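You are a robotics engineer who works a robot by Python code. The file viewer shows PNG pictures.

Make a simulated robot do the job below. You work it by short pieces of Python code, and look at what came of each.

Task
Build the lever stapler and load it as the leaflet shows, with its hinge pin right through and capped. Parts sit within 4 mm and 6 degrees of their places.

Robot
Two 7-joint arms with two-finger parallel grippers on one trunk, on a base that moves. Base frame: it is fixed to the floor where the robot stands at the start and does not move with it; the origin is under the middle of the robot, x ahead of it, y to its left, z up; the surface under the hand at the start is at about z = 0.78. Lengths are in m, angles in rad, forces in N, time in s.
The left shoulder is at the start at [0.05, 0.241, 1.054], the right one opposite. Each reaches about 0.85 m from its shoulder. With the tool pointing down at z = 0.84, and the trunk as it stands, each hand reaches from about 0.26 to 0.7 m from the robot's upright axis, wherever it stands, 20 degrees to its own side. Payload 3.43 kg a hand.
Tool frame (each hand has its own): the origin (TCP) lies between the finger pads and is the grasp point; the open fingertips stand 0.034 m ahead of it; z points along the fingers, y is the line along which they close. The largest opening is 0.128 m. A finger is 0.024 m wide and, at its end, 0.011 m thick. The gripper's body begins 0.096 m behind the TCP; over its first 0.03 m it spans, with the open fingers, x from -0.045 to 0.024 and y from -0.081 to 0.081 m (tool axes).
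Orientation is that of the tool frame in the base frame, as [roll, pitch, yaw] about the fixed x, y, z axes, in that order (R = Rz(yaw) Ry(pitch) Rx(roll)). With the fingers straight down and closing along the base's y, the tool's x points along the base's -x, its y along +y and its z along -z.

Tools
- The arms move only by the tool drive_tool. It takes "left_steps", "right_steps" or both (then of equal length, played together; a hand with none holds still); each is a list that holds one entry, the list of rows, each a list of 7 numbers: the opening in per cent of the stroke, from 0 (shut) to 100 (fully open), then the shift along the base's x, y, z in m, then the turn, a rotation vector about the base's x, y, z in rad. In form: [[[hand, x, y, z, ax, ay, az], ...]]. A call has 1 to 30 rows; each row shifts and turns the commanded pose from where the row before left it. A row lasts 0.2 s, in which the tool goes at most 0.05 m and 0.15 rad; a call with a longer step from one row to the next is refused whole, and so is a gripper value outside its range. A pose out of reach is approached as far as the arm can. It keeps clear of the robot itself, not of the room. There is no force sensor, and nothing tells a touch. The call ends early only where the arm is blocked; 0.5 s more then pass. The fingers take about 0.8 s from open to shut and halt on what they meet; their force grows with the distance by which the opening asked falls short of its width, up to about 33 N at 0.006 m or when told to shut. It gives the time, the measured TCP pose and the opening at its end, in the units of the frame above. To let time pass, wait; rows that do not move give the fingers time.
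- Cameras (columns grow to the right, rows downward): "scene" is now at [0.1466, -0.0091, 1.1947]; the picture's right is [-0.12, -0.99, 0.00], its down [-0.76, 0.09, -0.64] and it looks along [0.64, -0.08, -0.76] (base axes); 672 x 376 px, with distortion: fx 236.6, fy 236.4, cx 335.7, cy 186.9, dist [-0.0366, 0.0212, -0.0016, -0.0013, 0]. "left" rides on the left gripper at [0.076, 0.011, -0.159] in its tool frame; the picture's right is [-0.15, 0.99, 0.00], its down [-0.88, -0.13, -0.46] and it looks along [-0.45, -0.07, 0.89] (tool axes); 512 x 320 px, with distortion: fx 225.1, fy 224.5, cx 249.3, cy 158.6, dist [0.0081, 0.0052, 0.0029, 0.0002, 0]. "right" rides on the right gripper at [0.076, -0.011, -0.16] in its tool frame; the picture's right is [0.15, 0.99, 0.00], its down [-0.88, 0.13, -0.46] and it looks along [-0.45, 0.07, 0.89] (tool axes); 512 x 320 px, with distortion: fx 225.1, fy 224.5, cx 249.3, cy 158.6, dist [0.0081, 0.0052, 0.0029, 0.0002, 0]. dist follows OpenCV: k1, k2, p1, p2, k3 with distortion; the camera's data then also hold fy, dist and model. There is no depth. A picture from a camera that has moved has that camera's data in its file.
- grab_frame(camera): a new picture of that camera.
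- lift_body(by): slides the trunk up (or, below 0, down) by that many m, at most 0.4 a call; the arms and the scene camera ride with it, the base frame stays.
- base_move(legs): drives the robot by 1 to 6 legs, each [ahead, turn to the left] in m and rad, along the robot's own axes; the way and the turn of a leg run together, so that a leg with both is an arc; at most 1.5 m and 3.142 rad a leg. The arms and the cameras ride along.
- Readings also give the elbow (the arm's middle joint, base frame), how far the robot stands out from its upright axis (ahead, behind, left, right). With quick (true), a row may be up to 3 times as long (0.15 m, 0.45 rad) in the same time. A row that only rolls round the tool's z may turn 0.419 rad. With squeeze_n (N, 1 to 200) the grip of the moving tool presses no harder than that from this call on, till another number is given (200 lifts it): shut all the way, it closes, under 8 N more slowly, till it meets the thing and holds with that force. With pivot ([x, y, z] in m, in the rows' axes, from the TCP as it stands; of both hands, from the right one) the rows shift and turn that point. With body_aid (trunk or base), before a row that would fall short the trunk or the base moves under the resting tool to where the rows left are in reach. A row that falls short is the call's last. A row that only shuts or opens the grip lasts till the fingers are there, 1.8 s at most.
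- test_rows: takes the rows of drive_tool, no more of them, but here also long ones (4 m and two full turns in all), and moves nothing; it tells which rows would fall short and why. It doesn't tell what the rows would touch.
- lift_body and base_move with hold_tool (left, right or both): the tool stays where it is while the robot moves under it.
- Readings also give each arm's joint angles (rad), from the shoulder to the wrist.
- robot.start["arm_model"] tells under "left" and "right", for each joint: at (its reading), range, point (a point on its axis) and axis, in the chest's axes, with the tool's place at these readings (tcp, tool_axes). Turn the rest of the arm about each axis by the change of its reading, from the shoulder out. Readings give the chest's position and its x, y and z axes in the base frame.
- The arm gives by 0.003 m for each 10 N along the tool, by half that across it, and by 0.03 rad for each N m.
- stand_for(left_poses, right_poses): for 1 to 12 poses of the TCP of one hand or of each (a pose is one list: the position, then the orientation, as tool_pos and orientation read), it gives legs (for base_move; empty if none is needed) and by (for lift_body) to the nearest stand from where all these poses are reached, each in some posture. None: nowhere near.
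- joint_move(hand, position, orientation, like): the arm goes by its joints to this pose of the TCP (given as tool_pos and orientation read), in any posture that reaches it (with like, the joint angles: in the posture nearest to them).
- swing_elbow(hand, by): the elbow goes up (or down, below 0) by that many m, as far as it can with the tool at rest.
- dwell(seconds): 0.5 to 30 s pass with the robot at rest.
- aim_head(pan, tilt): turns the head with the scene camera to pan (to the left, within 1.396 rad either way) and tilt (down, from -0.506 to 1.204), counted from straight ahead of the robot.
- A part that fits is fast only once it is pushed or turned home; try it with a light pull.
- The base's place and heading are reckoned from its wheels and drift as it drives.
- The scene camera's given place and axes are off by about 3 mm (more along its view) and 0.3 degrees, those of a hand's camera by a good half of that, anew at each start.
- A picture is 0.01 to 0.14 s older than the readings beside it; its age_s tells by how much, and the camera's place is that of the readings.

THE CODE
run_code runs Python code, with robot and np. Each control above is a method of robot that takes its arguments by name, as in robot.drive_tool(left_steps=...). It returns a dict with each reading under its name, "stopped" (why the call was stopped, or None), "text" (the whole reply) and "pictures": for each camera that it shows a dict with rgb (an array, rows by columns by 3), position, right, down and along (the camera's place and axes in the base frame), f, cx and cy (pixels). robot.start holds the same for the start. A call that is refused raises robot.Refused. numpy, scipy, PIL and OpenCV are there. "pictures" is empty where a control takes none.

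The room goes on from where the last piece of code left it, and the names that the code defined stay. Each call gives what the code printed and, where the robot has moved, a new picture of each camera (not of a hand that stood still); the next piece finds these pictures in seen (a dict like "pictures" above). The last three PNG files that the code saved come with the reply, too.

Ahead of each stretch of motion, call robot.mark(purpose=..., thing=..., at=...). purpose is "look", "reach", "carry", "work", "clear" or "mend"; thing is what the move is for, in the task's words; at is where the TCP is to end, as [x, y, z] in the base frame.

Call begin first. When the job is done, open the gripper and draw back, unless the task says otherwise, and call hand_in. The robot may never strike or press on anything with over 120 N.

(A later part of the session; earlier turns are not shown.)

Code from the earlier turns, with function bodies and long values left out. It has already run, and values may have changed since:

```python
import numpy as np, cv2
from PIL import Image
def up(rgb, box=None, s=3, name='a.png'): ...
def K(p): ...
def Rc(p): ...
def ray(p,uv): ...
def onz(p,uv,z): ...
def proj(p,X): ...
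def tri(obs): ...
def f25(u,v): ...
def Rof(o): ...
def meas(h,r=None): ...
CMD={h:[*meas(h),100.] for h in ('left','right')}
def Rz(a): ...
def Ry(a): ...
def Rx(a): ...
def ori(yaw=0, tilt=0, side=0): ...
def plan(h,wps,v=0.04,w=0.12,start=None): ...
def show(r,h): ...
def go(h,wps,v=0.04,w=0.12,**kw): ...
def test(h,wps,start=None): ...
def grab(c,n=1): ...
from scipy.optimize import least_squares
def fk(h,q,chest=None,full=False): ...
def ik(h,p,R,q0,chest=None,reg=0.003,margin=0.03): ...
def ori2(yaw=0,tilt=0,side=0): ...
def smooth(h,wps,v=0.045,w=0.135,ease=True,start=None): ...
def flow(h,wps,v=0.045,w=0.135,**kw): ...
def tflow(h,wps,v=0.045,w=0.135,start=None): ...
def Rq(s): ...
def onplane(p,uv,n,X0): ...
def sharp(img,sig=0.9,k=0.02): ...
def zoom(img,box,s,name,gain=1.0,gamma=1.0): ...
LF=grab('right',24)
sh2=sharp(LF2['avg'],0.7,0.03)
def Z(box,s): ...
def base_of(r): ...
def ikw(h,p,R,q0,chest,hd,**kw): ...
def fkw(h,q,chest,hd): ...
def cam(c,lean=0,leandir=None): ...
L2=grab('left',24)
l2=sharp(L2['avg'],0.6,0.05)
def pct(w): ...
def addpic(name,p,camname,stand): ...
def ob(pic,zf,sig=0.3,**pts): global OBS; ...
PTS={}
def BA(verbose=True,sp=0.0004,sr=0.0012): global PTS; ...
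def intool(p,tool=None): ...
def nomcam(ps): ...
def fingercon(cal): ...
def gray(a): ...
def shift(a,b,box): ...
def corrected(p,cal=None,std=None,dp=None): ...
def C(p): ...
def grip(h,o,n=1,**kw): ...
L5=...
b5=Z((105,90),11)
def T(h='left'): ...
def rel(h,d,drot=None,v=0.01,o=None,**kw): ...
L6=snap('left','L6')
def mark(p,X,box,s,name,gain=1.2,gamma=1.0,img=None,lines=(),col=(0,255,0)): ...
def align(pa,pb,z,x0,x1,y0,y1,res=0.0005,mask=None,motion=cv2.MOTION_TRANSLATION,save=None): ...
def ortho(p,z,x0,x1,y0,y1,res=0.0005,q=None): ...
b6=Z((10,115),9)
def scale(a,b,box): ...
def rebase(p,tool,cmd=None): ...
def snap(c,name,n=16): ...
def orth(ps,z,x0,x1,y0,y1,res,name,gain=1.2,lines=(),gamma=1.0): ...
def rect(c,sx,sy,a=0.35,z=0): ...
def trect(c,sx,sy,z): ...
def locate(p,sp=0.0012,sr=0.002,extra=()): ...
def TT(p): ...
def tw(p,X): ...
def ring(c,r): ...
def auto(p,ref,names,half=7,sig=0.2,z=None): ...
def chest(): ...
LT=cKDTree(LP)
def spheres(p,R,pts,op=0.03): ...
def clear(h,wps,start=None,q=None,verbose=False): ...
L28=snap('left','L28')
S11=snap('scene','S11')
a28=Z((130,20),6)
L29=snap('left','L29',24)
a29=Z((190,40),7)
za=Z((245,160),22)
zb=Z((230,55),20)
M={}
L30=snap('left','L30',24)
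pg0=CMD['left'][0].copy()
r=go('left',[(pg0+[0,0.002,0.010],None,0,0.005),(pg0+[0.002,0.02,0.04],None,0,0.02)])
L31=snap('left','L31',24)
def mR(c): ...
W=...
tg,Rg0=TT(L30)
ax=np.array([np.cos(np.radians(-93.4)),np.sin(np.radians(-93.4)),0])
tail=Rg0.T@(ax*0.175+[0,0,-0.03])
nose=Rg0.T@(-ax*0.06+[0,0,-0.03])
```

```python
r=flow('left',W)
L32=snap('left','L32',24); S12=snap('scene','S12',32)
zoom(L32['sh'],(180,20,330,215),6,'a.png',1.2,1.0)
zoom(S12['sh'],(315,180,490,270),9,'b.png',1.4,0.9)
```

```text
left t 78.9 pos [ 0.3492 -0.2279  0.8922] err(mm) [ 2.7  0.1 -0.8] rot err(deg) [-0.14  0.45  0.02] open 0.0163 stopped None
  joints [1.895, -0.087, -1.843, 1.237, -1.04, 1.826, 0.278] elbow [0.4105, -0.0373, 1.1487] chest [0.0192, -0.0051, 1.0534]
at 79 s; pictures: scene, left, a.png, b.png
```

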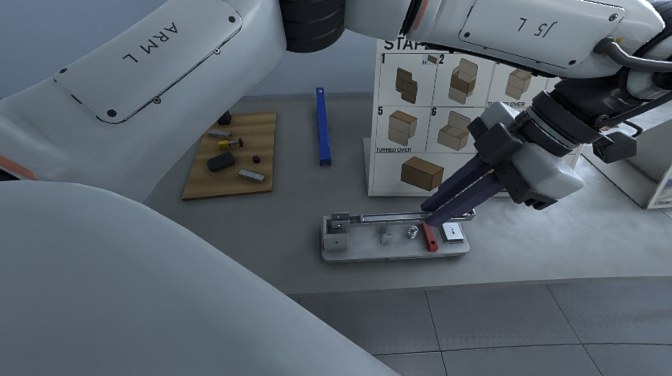

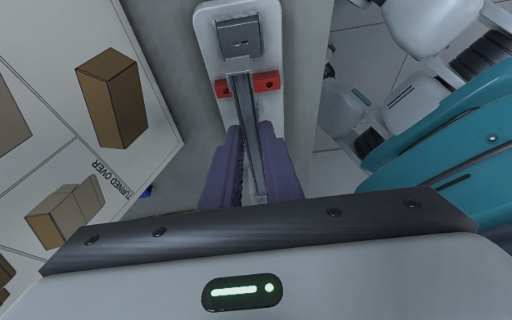

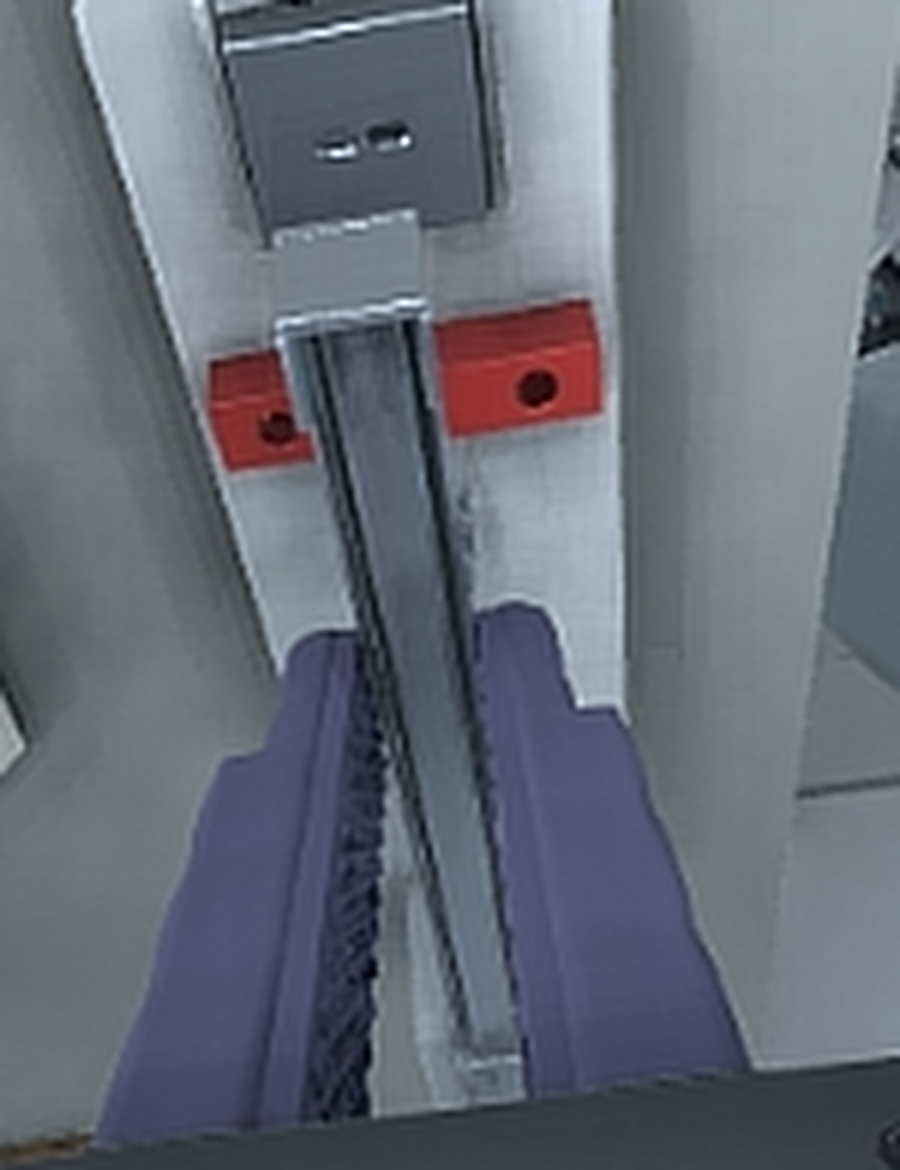

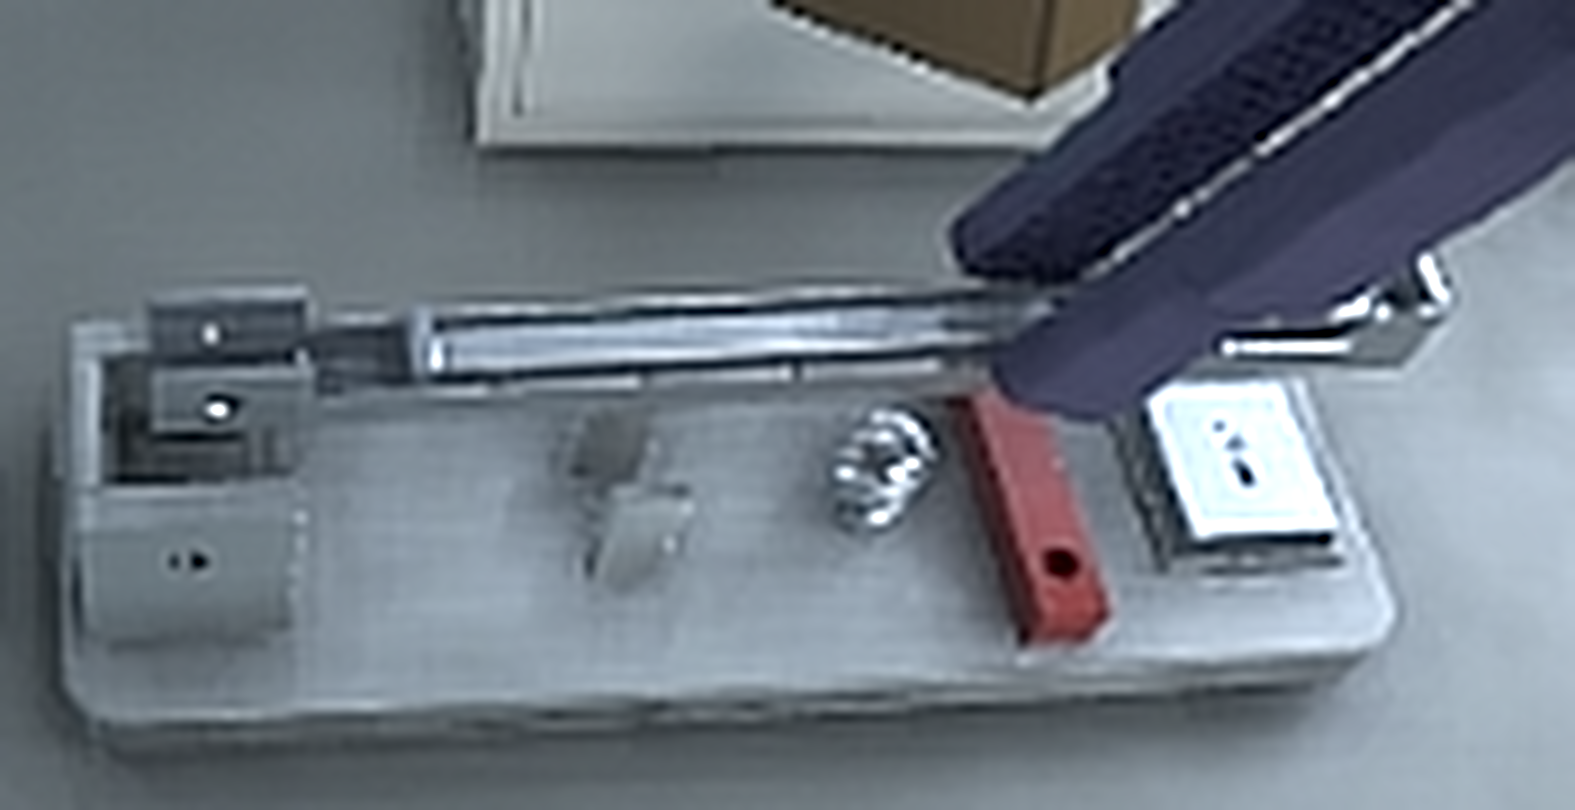

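```python
S12['sh']=sharp(S12['avg'],0.55,0.03)
bs=(318,205,378,255)
B=[PTS[k] for k in ('blk_bn','blk_bf','blk_fn','blk_ff','holeN')]
mark(S12,B,bs,22,'a.png',1.7,0.9)
mark(S11,B,bs,22,'b.png',1.7,0.9,img=sharp(S11['avg'],0.55,0.03))
zoom(L32['sh'],(238,160,283,210),20,'c.png',1.5,0.9)
```

```text
at 79 s; pictures: a.png, b.png, c.png
```

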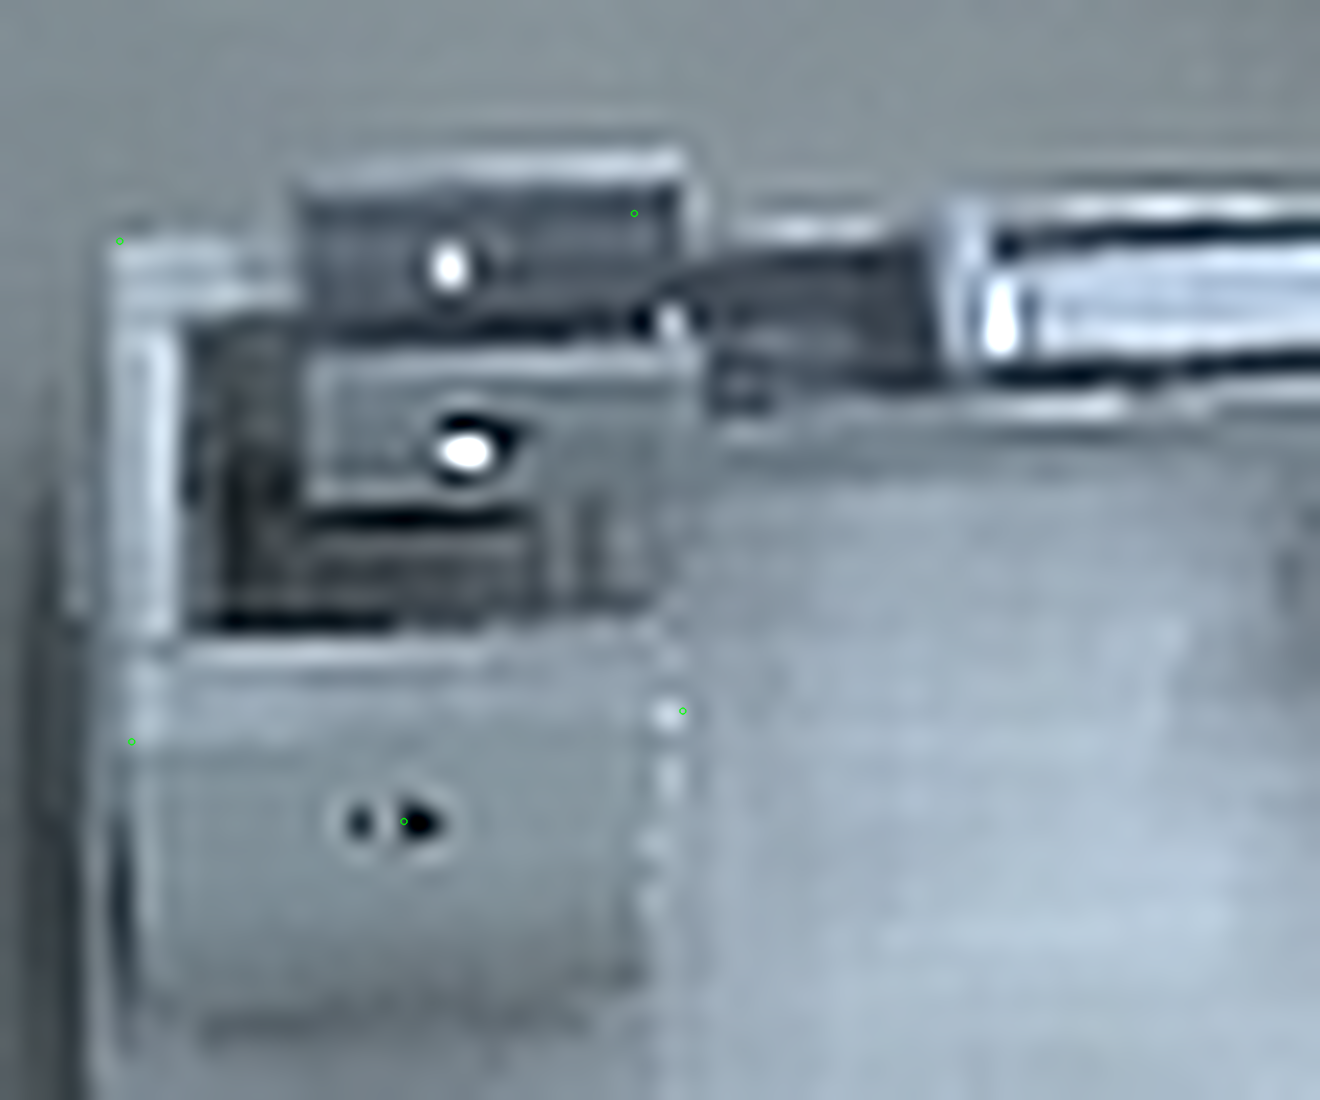

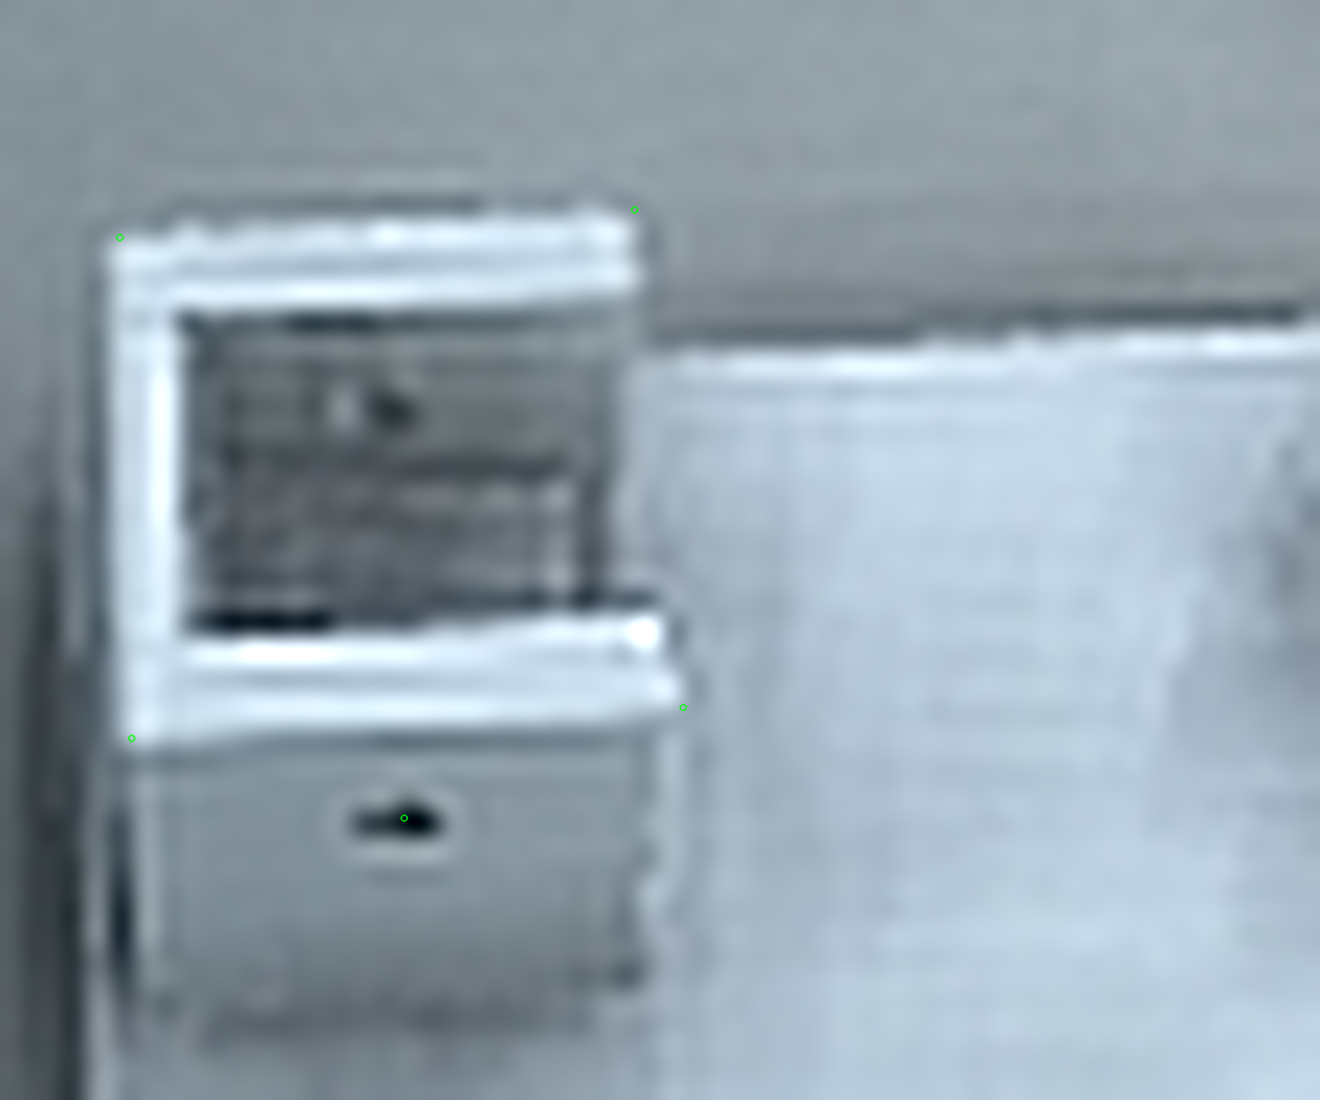

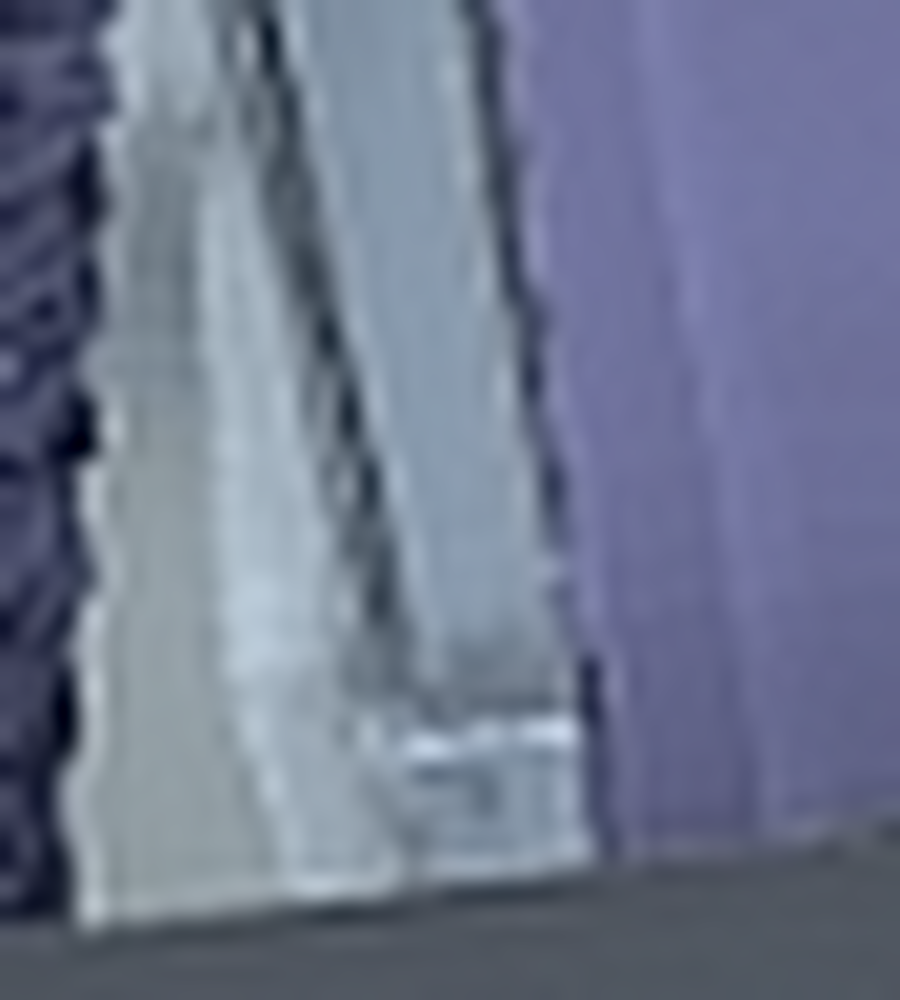

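```python
zs=Z(bs[:2],22); a32=Z((180,20),6); z11=Z((315,205),9); z12=Z((315,180),9)
ob('S11',zs,blk_bf=(108,240),blk_bn=(124,748),blk_ff=(632,208),blk_fn=(680,714),holeN=(396,821),sig=0.25)
ob('S11',z11,rF=(997,139),rN=(1061,338),sig=0.25)
print('S12 vs S11',[shift(S11['avg'],S12['avg'],b) for b in [(318,243,355,262),(425,240,470,258),(180,140,275,200)]])
ob('S12',zs,blk_bf=(108,241),blk_bn=(124,749),blk_fn=(680,715),holeN=(396,823),sig=0.25)
ob('S12',z12,rN=(1062,563),sig=0.25)
locate(S11,0.001,0.002); locate(S12,0.001,0.002)
ob('L32',a32,rF=(280,428),rN=(537,387),sig=0.25); locate(L32)
t32,R32=TT(L32)
# magazine axis in the hand from the left picture
zc=Z((238,160),20)
zb_=t32[2]-0.038
print('bottom z',zb_)
print('nose top',[onz(C(L32),a32(*uv),zb_+0.0195) for uv in [(277,320),(428,300)]])
for h in (0.008,0.011): print(h,'rail',[onz(C(L32),f(*uv),zb_+h) for f,uv in [(a32,(365,400)),(a32,(420,650)),(zc,(385,50)),(zc,(480,600))]])
q=C(S12)
for xc in (0.347,0.349,0.351):
    print('xc',xc)
    print(' near lug',[onplane(q,zs(*uv),(1,0,0),(xc-0.0087,0,0)) for uv in [(305,372),(700,362),(303,506),(472,443)]])
    print(' far lug ',[onplane(q,zs(*uv),(1,0,0),(xc+0.0072,0,0)) for uv in [(298,198),(685,180),(465,268)]])
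print('inner back',onz(C(S11),zs(180,318),0.846),onz(C(S11),zs(183,637),0.846),onz(C(S11),zs(635,295),0.846),onz(C(S11),zs(665,612),0.846))
```

```text
S12 vs S11 [array([0.0177, 0.1788], dtype=float32), array([0.1046, 0.1031], dtype=float32), array([0.328 , 0.2421], dtype=float32)]
S11 dp [ 0.83 -0.45 -0.97] [ 0.05  0.   -0.08] res [[0.23, -0.0], [0.06, -0.25], [-0.11, 0.15], [-0.06, -0.15], [0.13, 0.05], [-0.02, 0.19], [-0.2, 0.04]]
S12 dp [ 0.78 -0.5  -1.17] [ 0.05 -0.01 -0.06] res [[0.24, 0.06], [0.06, -0.19], [-0.07, -0.08], [0.13, 0.07], [-0.33, 0.17]]
L32 dp [ 0.73 -0.63 -0.29] [-0.01 -0.01 -0.  ] res [[-0.05, -0.04], [0.01, 0.01]]
  true TCP [ 0.3499 -0.2285  0.8919] cmd [ 0.3465 -0.228   0.893 ] t2 [ 0.3499 -0.2293  0.8926]
bottom z 0.8539115330943035
nose top [array([ 0.3576, -0.2869,  0.8734]), array([ 0.3414, -0.2864,  0.8734])]
0.008 rail [array([ 0.3507, -0.2678,  0.8619]), array([ 0.3495, -0.2242,  0.8619]), array([ 0.3485, -0.1727,  0.8619]), array([ 0.3485, -0.1136,  0.8619])]
0.011 rail [array([ 0.3505, -0.2698,  0.8649]), array([ 0.3494, -0.2272,  0.8649]), array([ 0.3483, -0.1767,  0.8649]), array([ 0.3484, -0.1188,  0.8649])]
xc 0.347
 near lug [array([ 0.3383, -0.0555,  0.8739]), array([ 0.3383, -0.083 ,  0.873 ]), array([ 0.3383, -0.055 ,  0.8548]), array([ 0.3383, -0.0672,  0.8629])]
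 far lug  [array([ 0.3542, -0.0555,  0.8712]), array([ 0.3542, -0.0833,  0.8715]), array([ 0.3542, -0.0676,  0.8606])]
xc 0.349
 near lug [array([ 0.3403, -0.0555,  0.8705]), array([ 0.3403, -0.0833,  0.8695]), array([ 0.3403, -0.055 ,  0.8511]), array([ 0.3403, -0.0673,  0.8594])]
 far lug  [array([ 0.3562, -0.0555,  0.868 ]), array([ 0.3562, -0.0836,  0.8683]), array([ 0.3562, -0.0677,  0.8573])]
xc 0.351
 near lug [array([ 0.3423, -0.0555,  0.867 ]), array([ 0.3423, -0.0836,  0.8661]), array([ 0.3423, -0.055 ,  0.8474]), array([ 0.3423, -0.0675,  0.8558])]
 far lug  [array([ 0.3582, -0.0555,  0.8648]), array([ 0.3582, -0.0839,  0.8651]), array([ 0.3582, -0.0678,  0.854 ])]
inner back [ 0.3595 -0.0462  0.846 ] [ 0.3325 -0.0459  0.846 ] [ 0.3598 -0.081   0.846 ] [ 0.3328 -0.0812  0.846 ]
at 79 s; pictures: none, as the robot has not moved
```

```python
def tri2(obs,drop=0):
    keep=[i for i in range(3) if i!=drop]; A=np.zeros((2,2));b=np.zeros(2)
    for p,uv in obs:
        d=ray(p,uv)[keep]; d/=np.linalg.norm(d); Mx=np.eye(2)-np.outer(d,d); A+=Mx; b+=Mx@np.array(p['position'])[keep]
    return np.linalg.solve(A,b)
o=[(C(L6),b6(715,422)),(C(L5),b5(625,490)),(C(S11),zs(568,540))]
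print('seat front edge y,z',tri2(o),tri2(o[:2]),tri2(o[::2]))
o=[(C(L6),b6(470,485)),(C(L5),b5(348,545))]
print('seat back edge',tri2(o),[onplane(p,uv,(0,1,0),(0,-0.046,0)) for p,uv in o])
print('seat near edge',onz(C(L6),b6(620,522),0.8225),onz(C(L5),b5(520,610),0.8225),'far',onz(C(S11),zs(480,480),0.8225))
print('guides',[onz(C(L6),b6(*uv),0.829) for uv in [(1232,245),(1372,228),(1398,262),(1245,275),(1320,468),(1447,452),(1462,475),(1328,492)]])
print('guide tri',tri([(C(L6),b6(1462,475)),(C(S11),z11(695,272))]),tri([(C(L6),b6(1328,492)),(C(S11),z11(613,275))]))
print('spring top',onplane(C(S11),z11(888,228),(1,0,0),PTS['post']),onplane(C(S11),z11(888,228),(0,1,0),PTS['post']))
a=zoom(L2['sh'] if 'sh' in L2 else l2,(205,52,255,102),16,'a.png',1.6,0.9)
b=zoom(L6['sh'],(45,145,105,195),16,'a.png',1.8,0.9)
Image.fromarray(np.hstack([a,b])).save('a.png')
zoom(sh2,(0,0,120,62),14,'b.png',1.2,1.0)
zoom(sharp(LF['avg'],0.8,0.03),(295,18,355,80),20,'c.png',1.3,1.0)
```

```text
seat front edge y,z [-0.0758  0.8205] [-0.0748  0.8191] [-0.076   0.8204]
seat back edge [-0.0472  0.8206] [array([ 0.341 , -0.046 ,  0.8195]), array([ 0.342 , -0.046 ,  0.8186])]
seat near edge [ 0.3357 -0.0623  0.8225] [ 0.3343 -0.0624  0.8225] far [ 0.3574 -0.0692  0.8225]
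guides [array([ 0.3596, -0.1415,  0.829 ]), array([ 0.3594, -0.1554,  0.829 ]), array([ 0.3556, -0.1568,  0.829 ]), array([ 0.3564, -0.1416,  0.829 ]), array([ 0.3344, -0.1418,  0.829 ]), array([ 0.3344, -0.1552,  0.829 ]), array([ 0.3316, -0.1559,  0.829 ]), array([ 0.3316, -0.1417,  0.829 ])]
guide tri (array([ 0.3324, -0.1561,  0.8302]), [array([-0.49, -0.19]), array([0.25, 0.15])]) (array([ 0.3325, -0.1412,  0.8297]), [array([-1.07, -0.4 ]), array([0.51, 0.34])])
spring top [ 0.3468 -0.1993  0.8166] [ 0.3465 -0.1991  0.8172]
at 79 s; pictures: a.png, b.png, c.png
```

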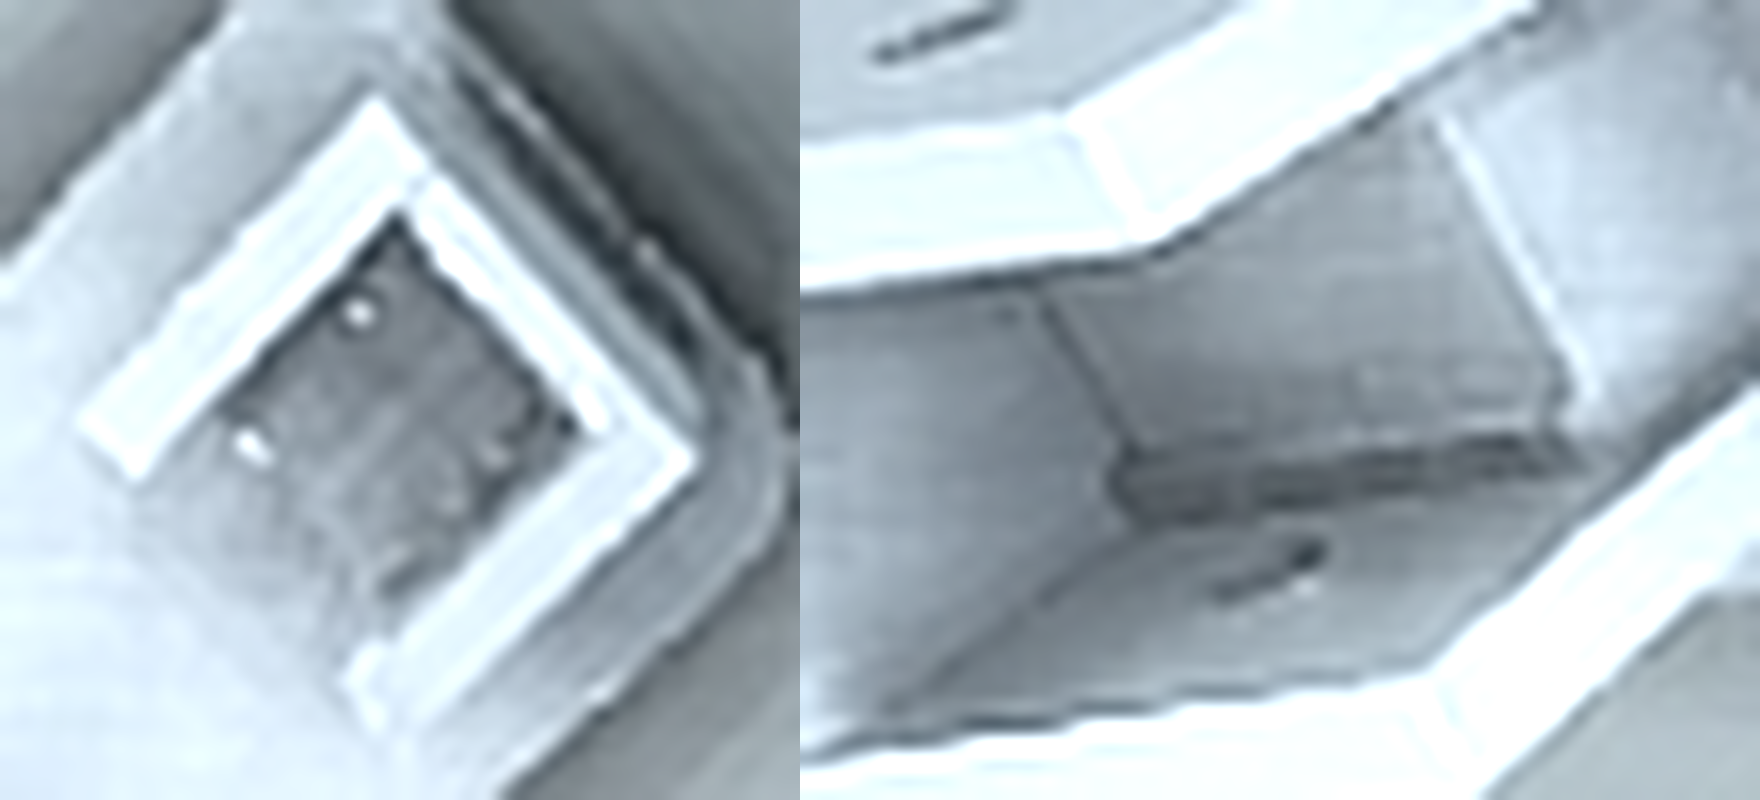

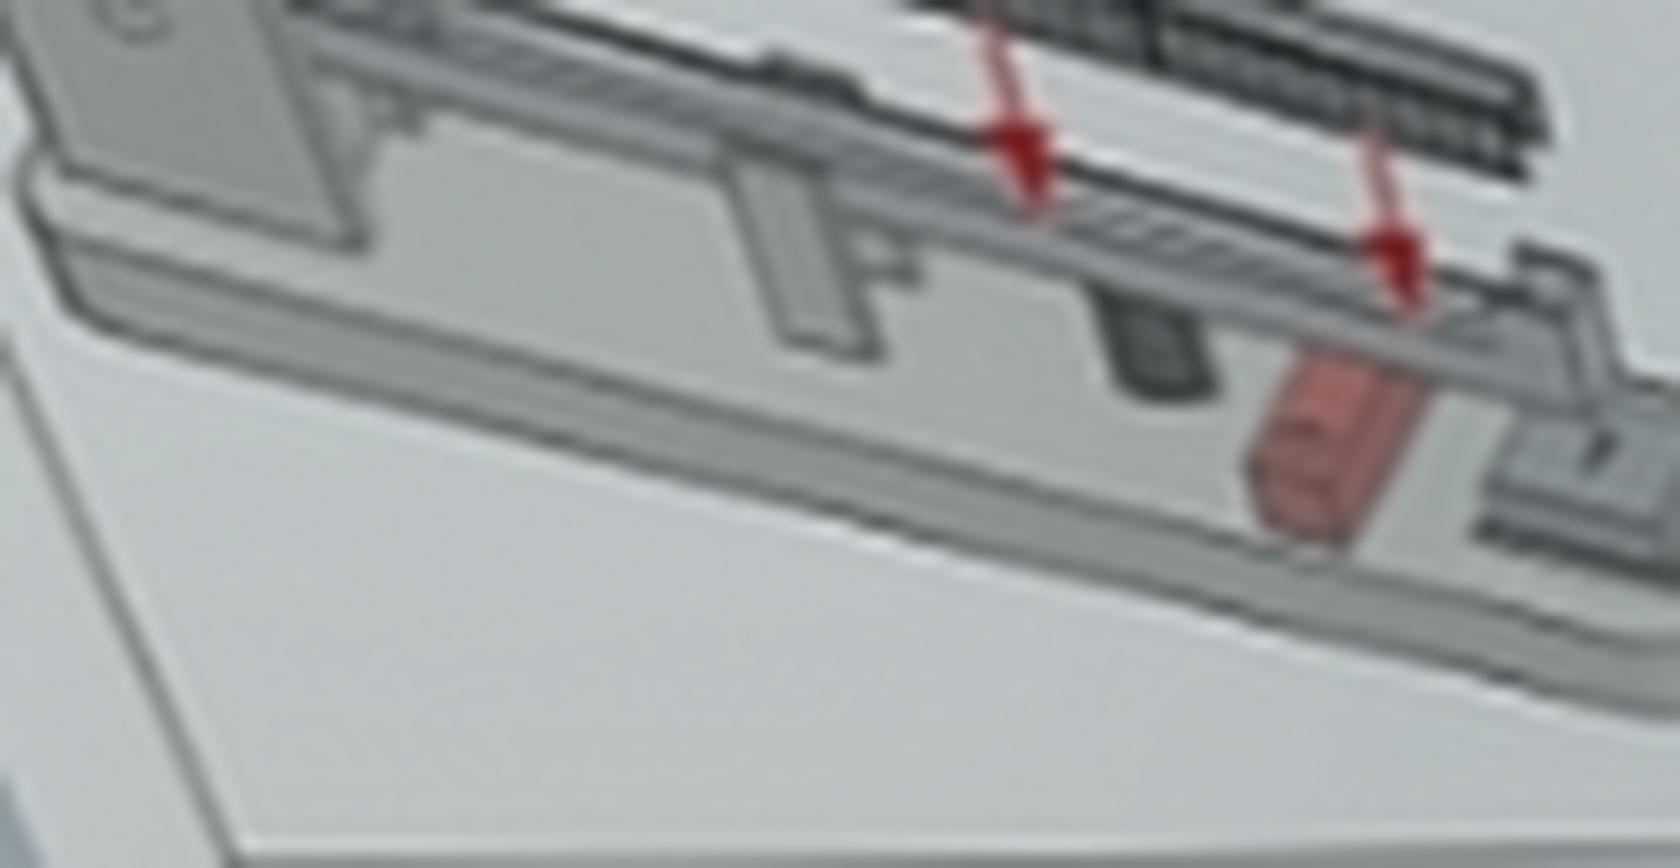

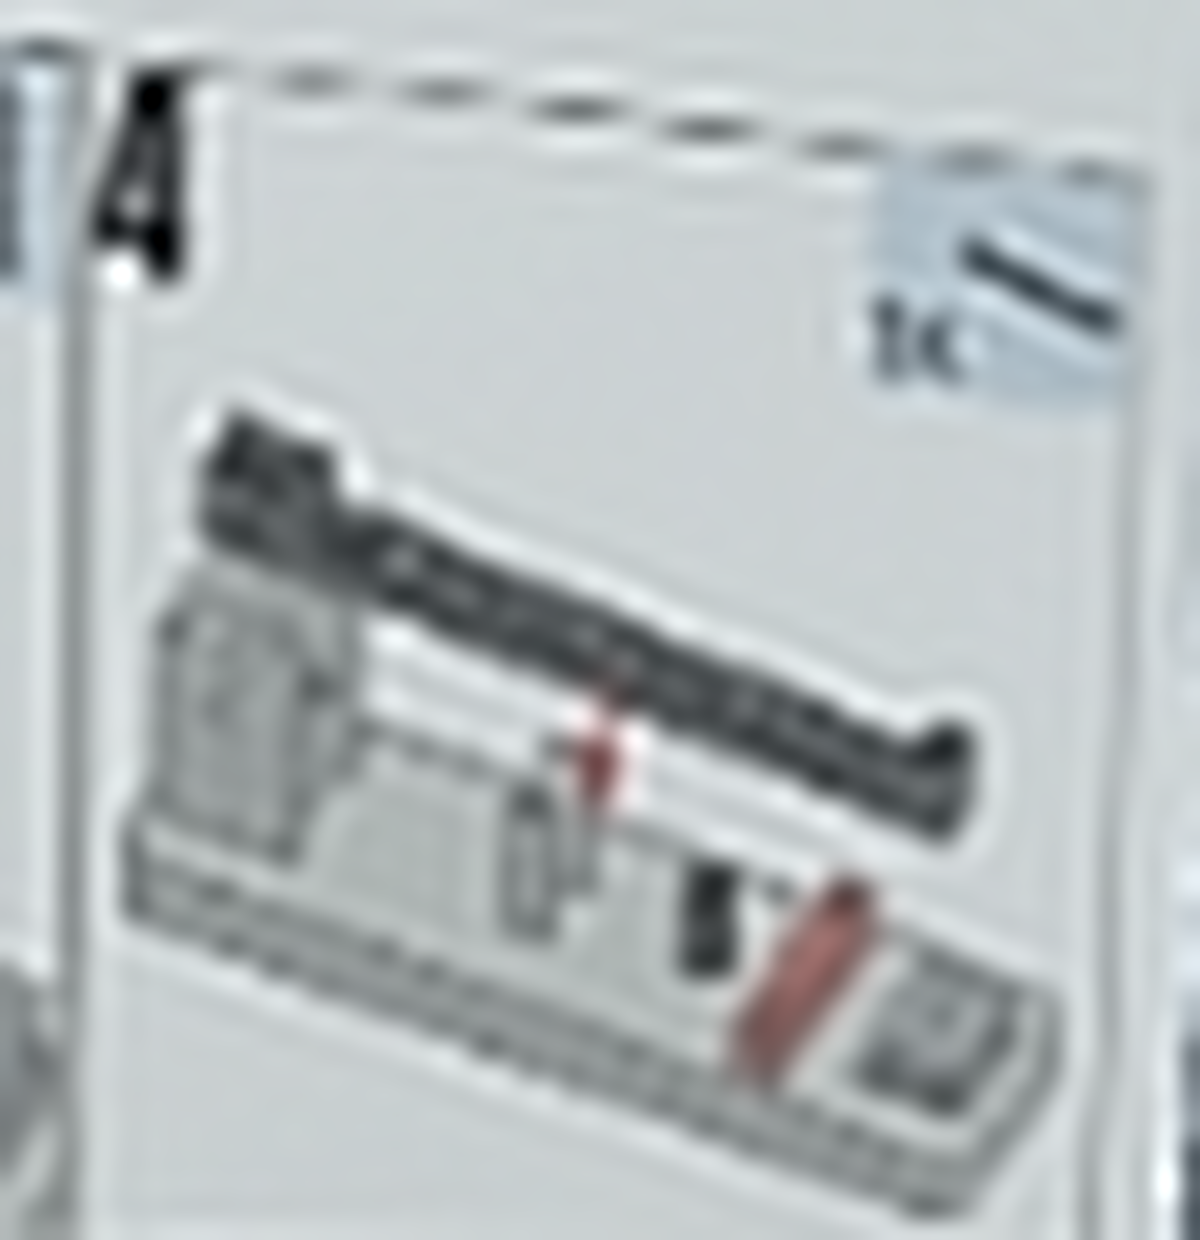

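```python
c0=CMD['left'][0].copy()
r=go('left',[(c0+[-0.0024,0.0058,-0.004],None,0,0.004),(c0+[-0.0024,0.0058,-0.020],None,0,0.005)])
L33=snap('left','L33',24); S13=snap('scene','S13',32); S13['sh']=sharp(S13['avg'],0.55,0.03)
def follow(p,ref,box=(318,243,355,262)):
    """register a scene picture like ref, by the shift of the base's near part"""
    s=shift(ref['avg'],p['avg'],box); names=['blk_bn','blk_bf','blk_fn','blk_ff','holeN','rN','rF']
    X=np.array([PTS[n] for n in names]); uv=proj(C(ref),X)+s
    f=lambda dp:np.r_[((proj(corrected(p,dp=dp),X)-uv)/0.1).ravel(),dp/np.r_[[0.001]*3,[0.002]*3]]
    p['dp']=least_squares(f,np.zeros(6),x_scale=0.001).x; return s
print(follow(S13,S11))
mark(L33,[PTS['rF'],PTS['rN']],(180,20,330,215),6,'a.png',1.2,1.0)
mark(S13,B,(318,205,408,255),17,'b.png',1.7,0.9)
```

```text
left t 80.4 pos [ 0.3434 -0.2213  0.8707] err(mm) [-0.7  0.9 -2.3] rot err(deg) [-0.02  0.13 -0.18] open 0.0163 stopped None
  joints [1.868, -0.072, -1.861, 1.293, -1.058, 1.782, 0.311] elbow [0.4165, -0.0309, 1.1393] chest [0.0193, -0.0051, 1.0534]
[0.0116 0.3203]
at 80 s; pictures: scene, left, a.png, b.png
```

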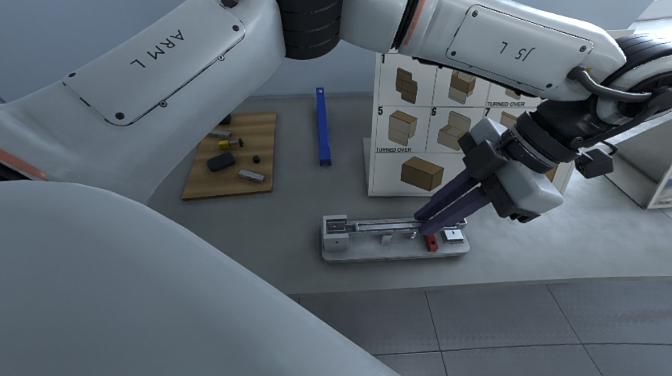

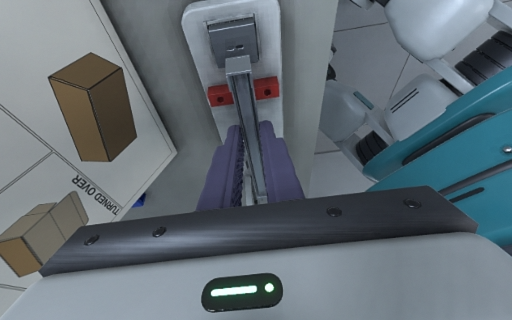

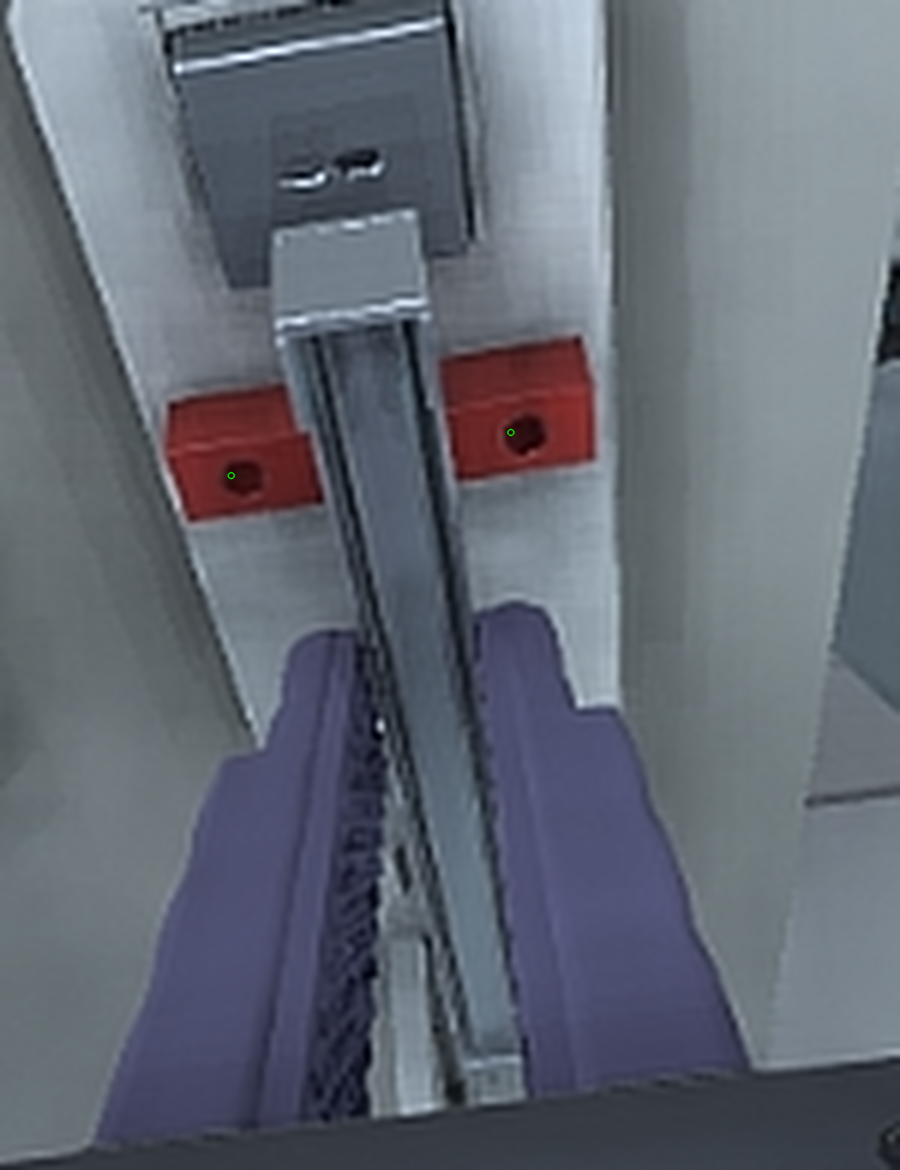

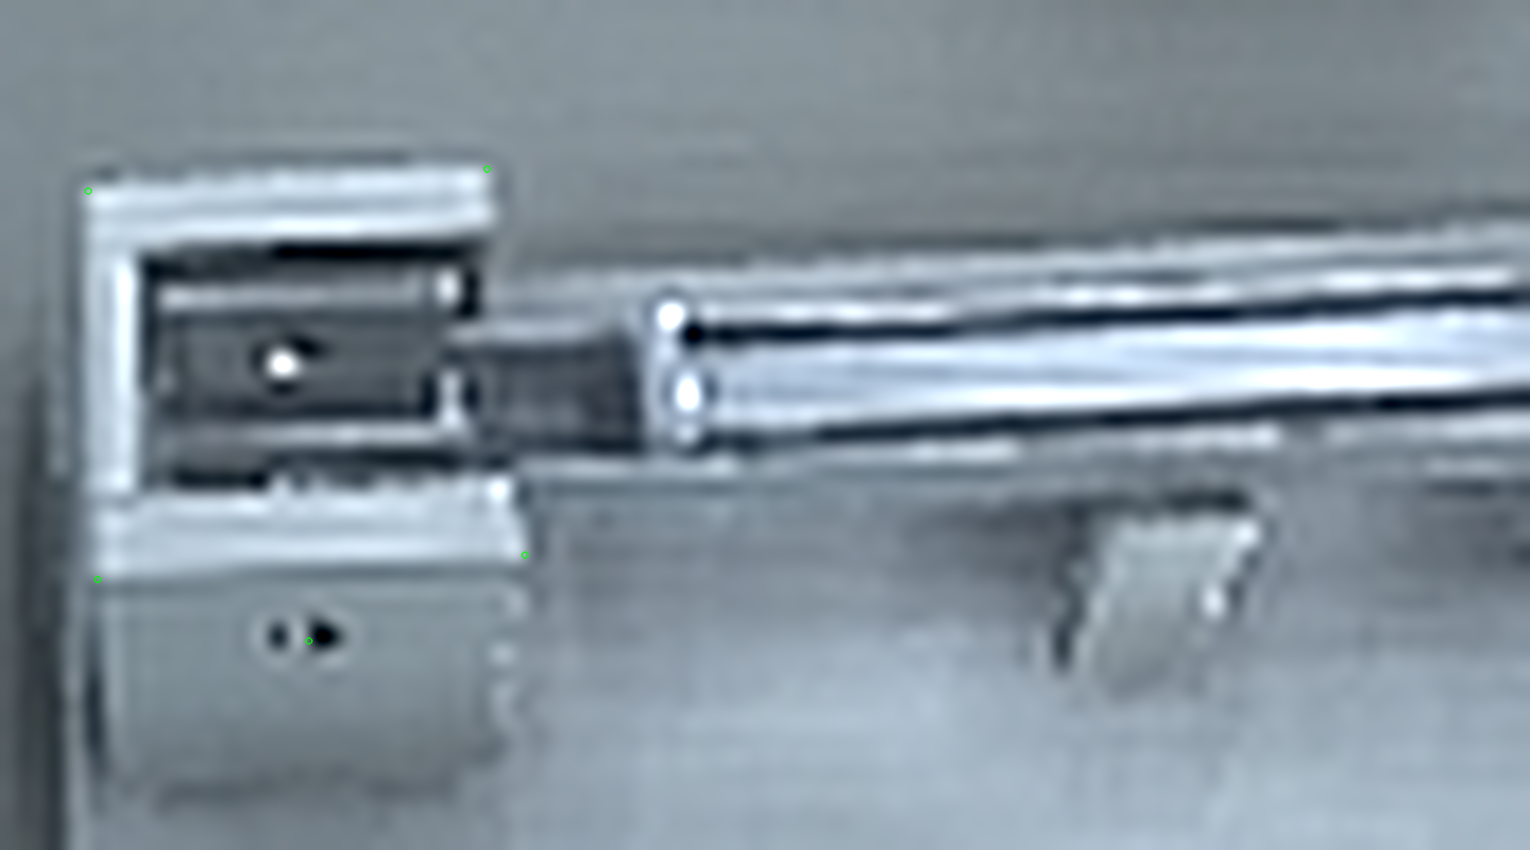

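```python
def shift(a,b,box):
    hp=lambda x:(gray(x)-cv2.GaussianBlur(gray(x),(0,0),2.0))[box[1]:box[3],box[0]:box[2]].copy()
    w=np.eye(2,3,dtype=np.float32); cc,w=cv2.findTransformECC(hp(a),hp(b),w,cv2.MOTION_TRANSLATION,(3,100,1e-6),None,1); return w[:,2]
print([shift(S11['avg'],S13['avg'],b) for b in [(316,234,352,265),(180,140,275,200),(310,120,340,170),(360,150,410,200),(316,210,328,265)]])
print(follow(S13,S11,(316,234,352,265)))
ob('L33',a32,rF=(242,478),rN=(524,434),sig=0.25); locate(L33)
t33,R33=TT(L33)
# magazine model in the tool frame, from L32
def totool(p,X):
    t,R=TT(p); return (np.atleast_2d(X)-t)@R
MAG=totool(L32,[[0.3495,-0.2867,0.8539],[0.3488,-0.15,0.8532],[0.3482,-0.0553,0.8527],[0.3482,-0.0674,0.8617]])
print(tw(L33,MAG))
z17=Z((318,205),17); q=C(S13)
for xc in (0.3435,0.3445,0.3455):
    print(xc,' far lug ',[onplane(q,z17(*uv),(1,0,0),(xc+0.008,0,0)) for uv in [(157,297),(462,283),(293,358)]],'near top',[onplane(q,z17(*uv),(1,0,0),(xc-0.008,0,0)) for uv in [(157,437),(468,423)]])
```

```text
[array([0.1198, 0.2014], dtype=float32), array([0.0788, 0.1809], dtype=float32), array([0.0029, 0.1594], dtype=float32), array([-0.0158,  0.1146], dtype=float32), array([-0.1237,  0.0987], dtype=float32)]
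[0.1198 0.2014]
L33 dp [ 1.84 -0.15 -0.85] [-0.   -0.01 -0.  ] res [[0.09, -0.07], [-0.17, 0.05]]
  true TCP [ 0.3452 -0.2215  0.8699] cmd [ 0.3441 -0.2222  0.873 ] t2 [ 0.3446 -0.2227  0.8711]
[[ 0.3449 -0.2795  0.8317]
 [ 0.3443 -0.1428  0.8313]
 [ 0.3437 -0.0481  0.831 ]
 [ 0.3437 -0.0603  0.84  ]]
0.3435  far lug  [array([ 0.3515, -0.0477,  0.8502]), array([ 0.3515, -0.0772,  0.8505]), array([ 0.3515, -0.0608,  0.8371])] near top [array([ 0.3355, -0.0474,  0.8519]), array([ 0.3355, -0.0766,  0.852 ])]
0.3445  far lug  [array([ 0.3525, -0.0477,  0.8485]), array([ 0.3525, -0.0773,  0.8487]), array([ 0.3525, -0.0608,  0.8353])] near top [array([ 0.3365, -0.0474,  0.85  ]), array([ 0.3365, -0.0768,  0.8502])]
0.3455  far lug  [array([ 0.3535, -0.0477,  0.8468]), array([ 0.3535, -0.0774,  0.847 ]), array([ 0.3535, -0.0609,  0.8335])] near top [array([ 0.3375, -0.0474,  0.8482]), array([ 0.3375, -0.0769,  0.8483])]
at 80 s; pictures: none, as the robot has not moved
```

```python
c0=CMD['left'][0].copy()
r=go('left',[(c0+[0.0018,-0.0005,0],None,0,0.004),(c0+[0.0018,-0.0005,-0.005],None,0,0.0025)])
def look(nl,ns):
    L=snap('left',nl,24); S=snap('scene',ns,32); S['sh']=sharp(S['avg'],0.55,0.03); follow(S,S11,(316,234,352,265)); return L,S
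L34,S14=look('L34','S14')
auto(L34,L33,['rF','rN']); locate(L34); print(tw(L34,MAG))
mark(L34,[PTS['rF'],PTS['rN']],(180,20,330,215),6,'a.png',1.2,1.0)
mark(S14,B,(318,205,408,255),17,'b.png',1.7,0.9)
```

```text
left t 81.3 pos [ 0.3464 -0.2227  0.8653] err(mm) [ 0.5  0.  -2.7] rot err(deg) [-0.02  0.13 -0.18] open 0.0163 stopped None
  joints [1.857, -0.075, -1.868, 1.288, -1.066, 1.775, 0.305] elbow [0.4175, -0.0339, 1.1352] chest [0.0192, -0.0051, 1.0534]
rF cc 0.842624845370254
L34 dp [ 0.61  0.02 -0.58] [ 0.   -0.02  0.02] res [[0.06, 0.05], [-0.08, -0.06]]
  true TCP [ 0.347  -0.2227  0.8647] cmd [ 0.3459 -0.2227  0.868 ] t2 [ 0.3478 -0.2242  0.8647]
[[ 0.3466 -0.2808  0.8266]
 [ 0.3461 -0.1441  0.8262]
 [ 0.3457 -0.0494  0.8259]
 [ 0.3456 -0.0615  0.8349]]
at 81 s; pictures: scene, left, a.png, b.png
```

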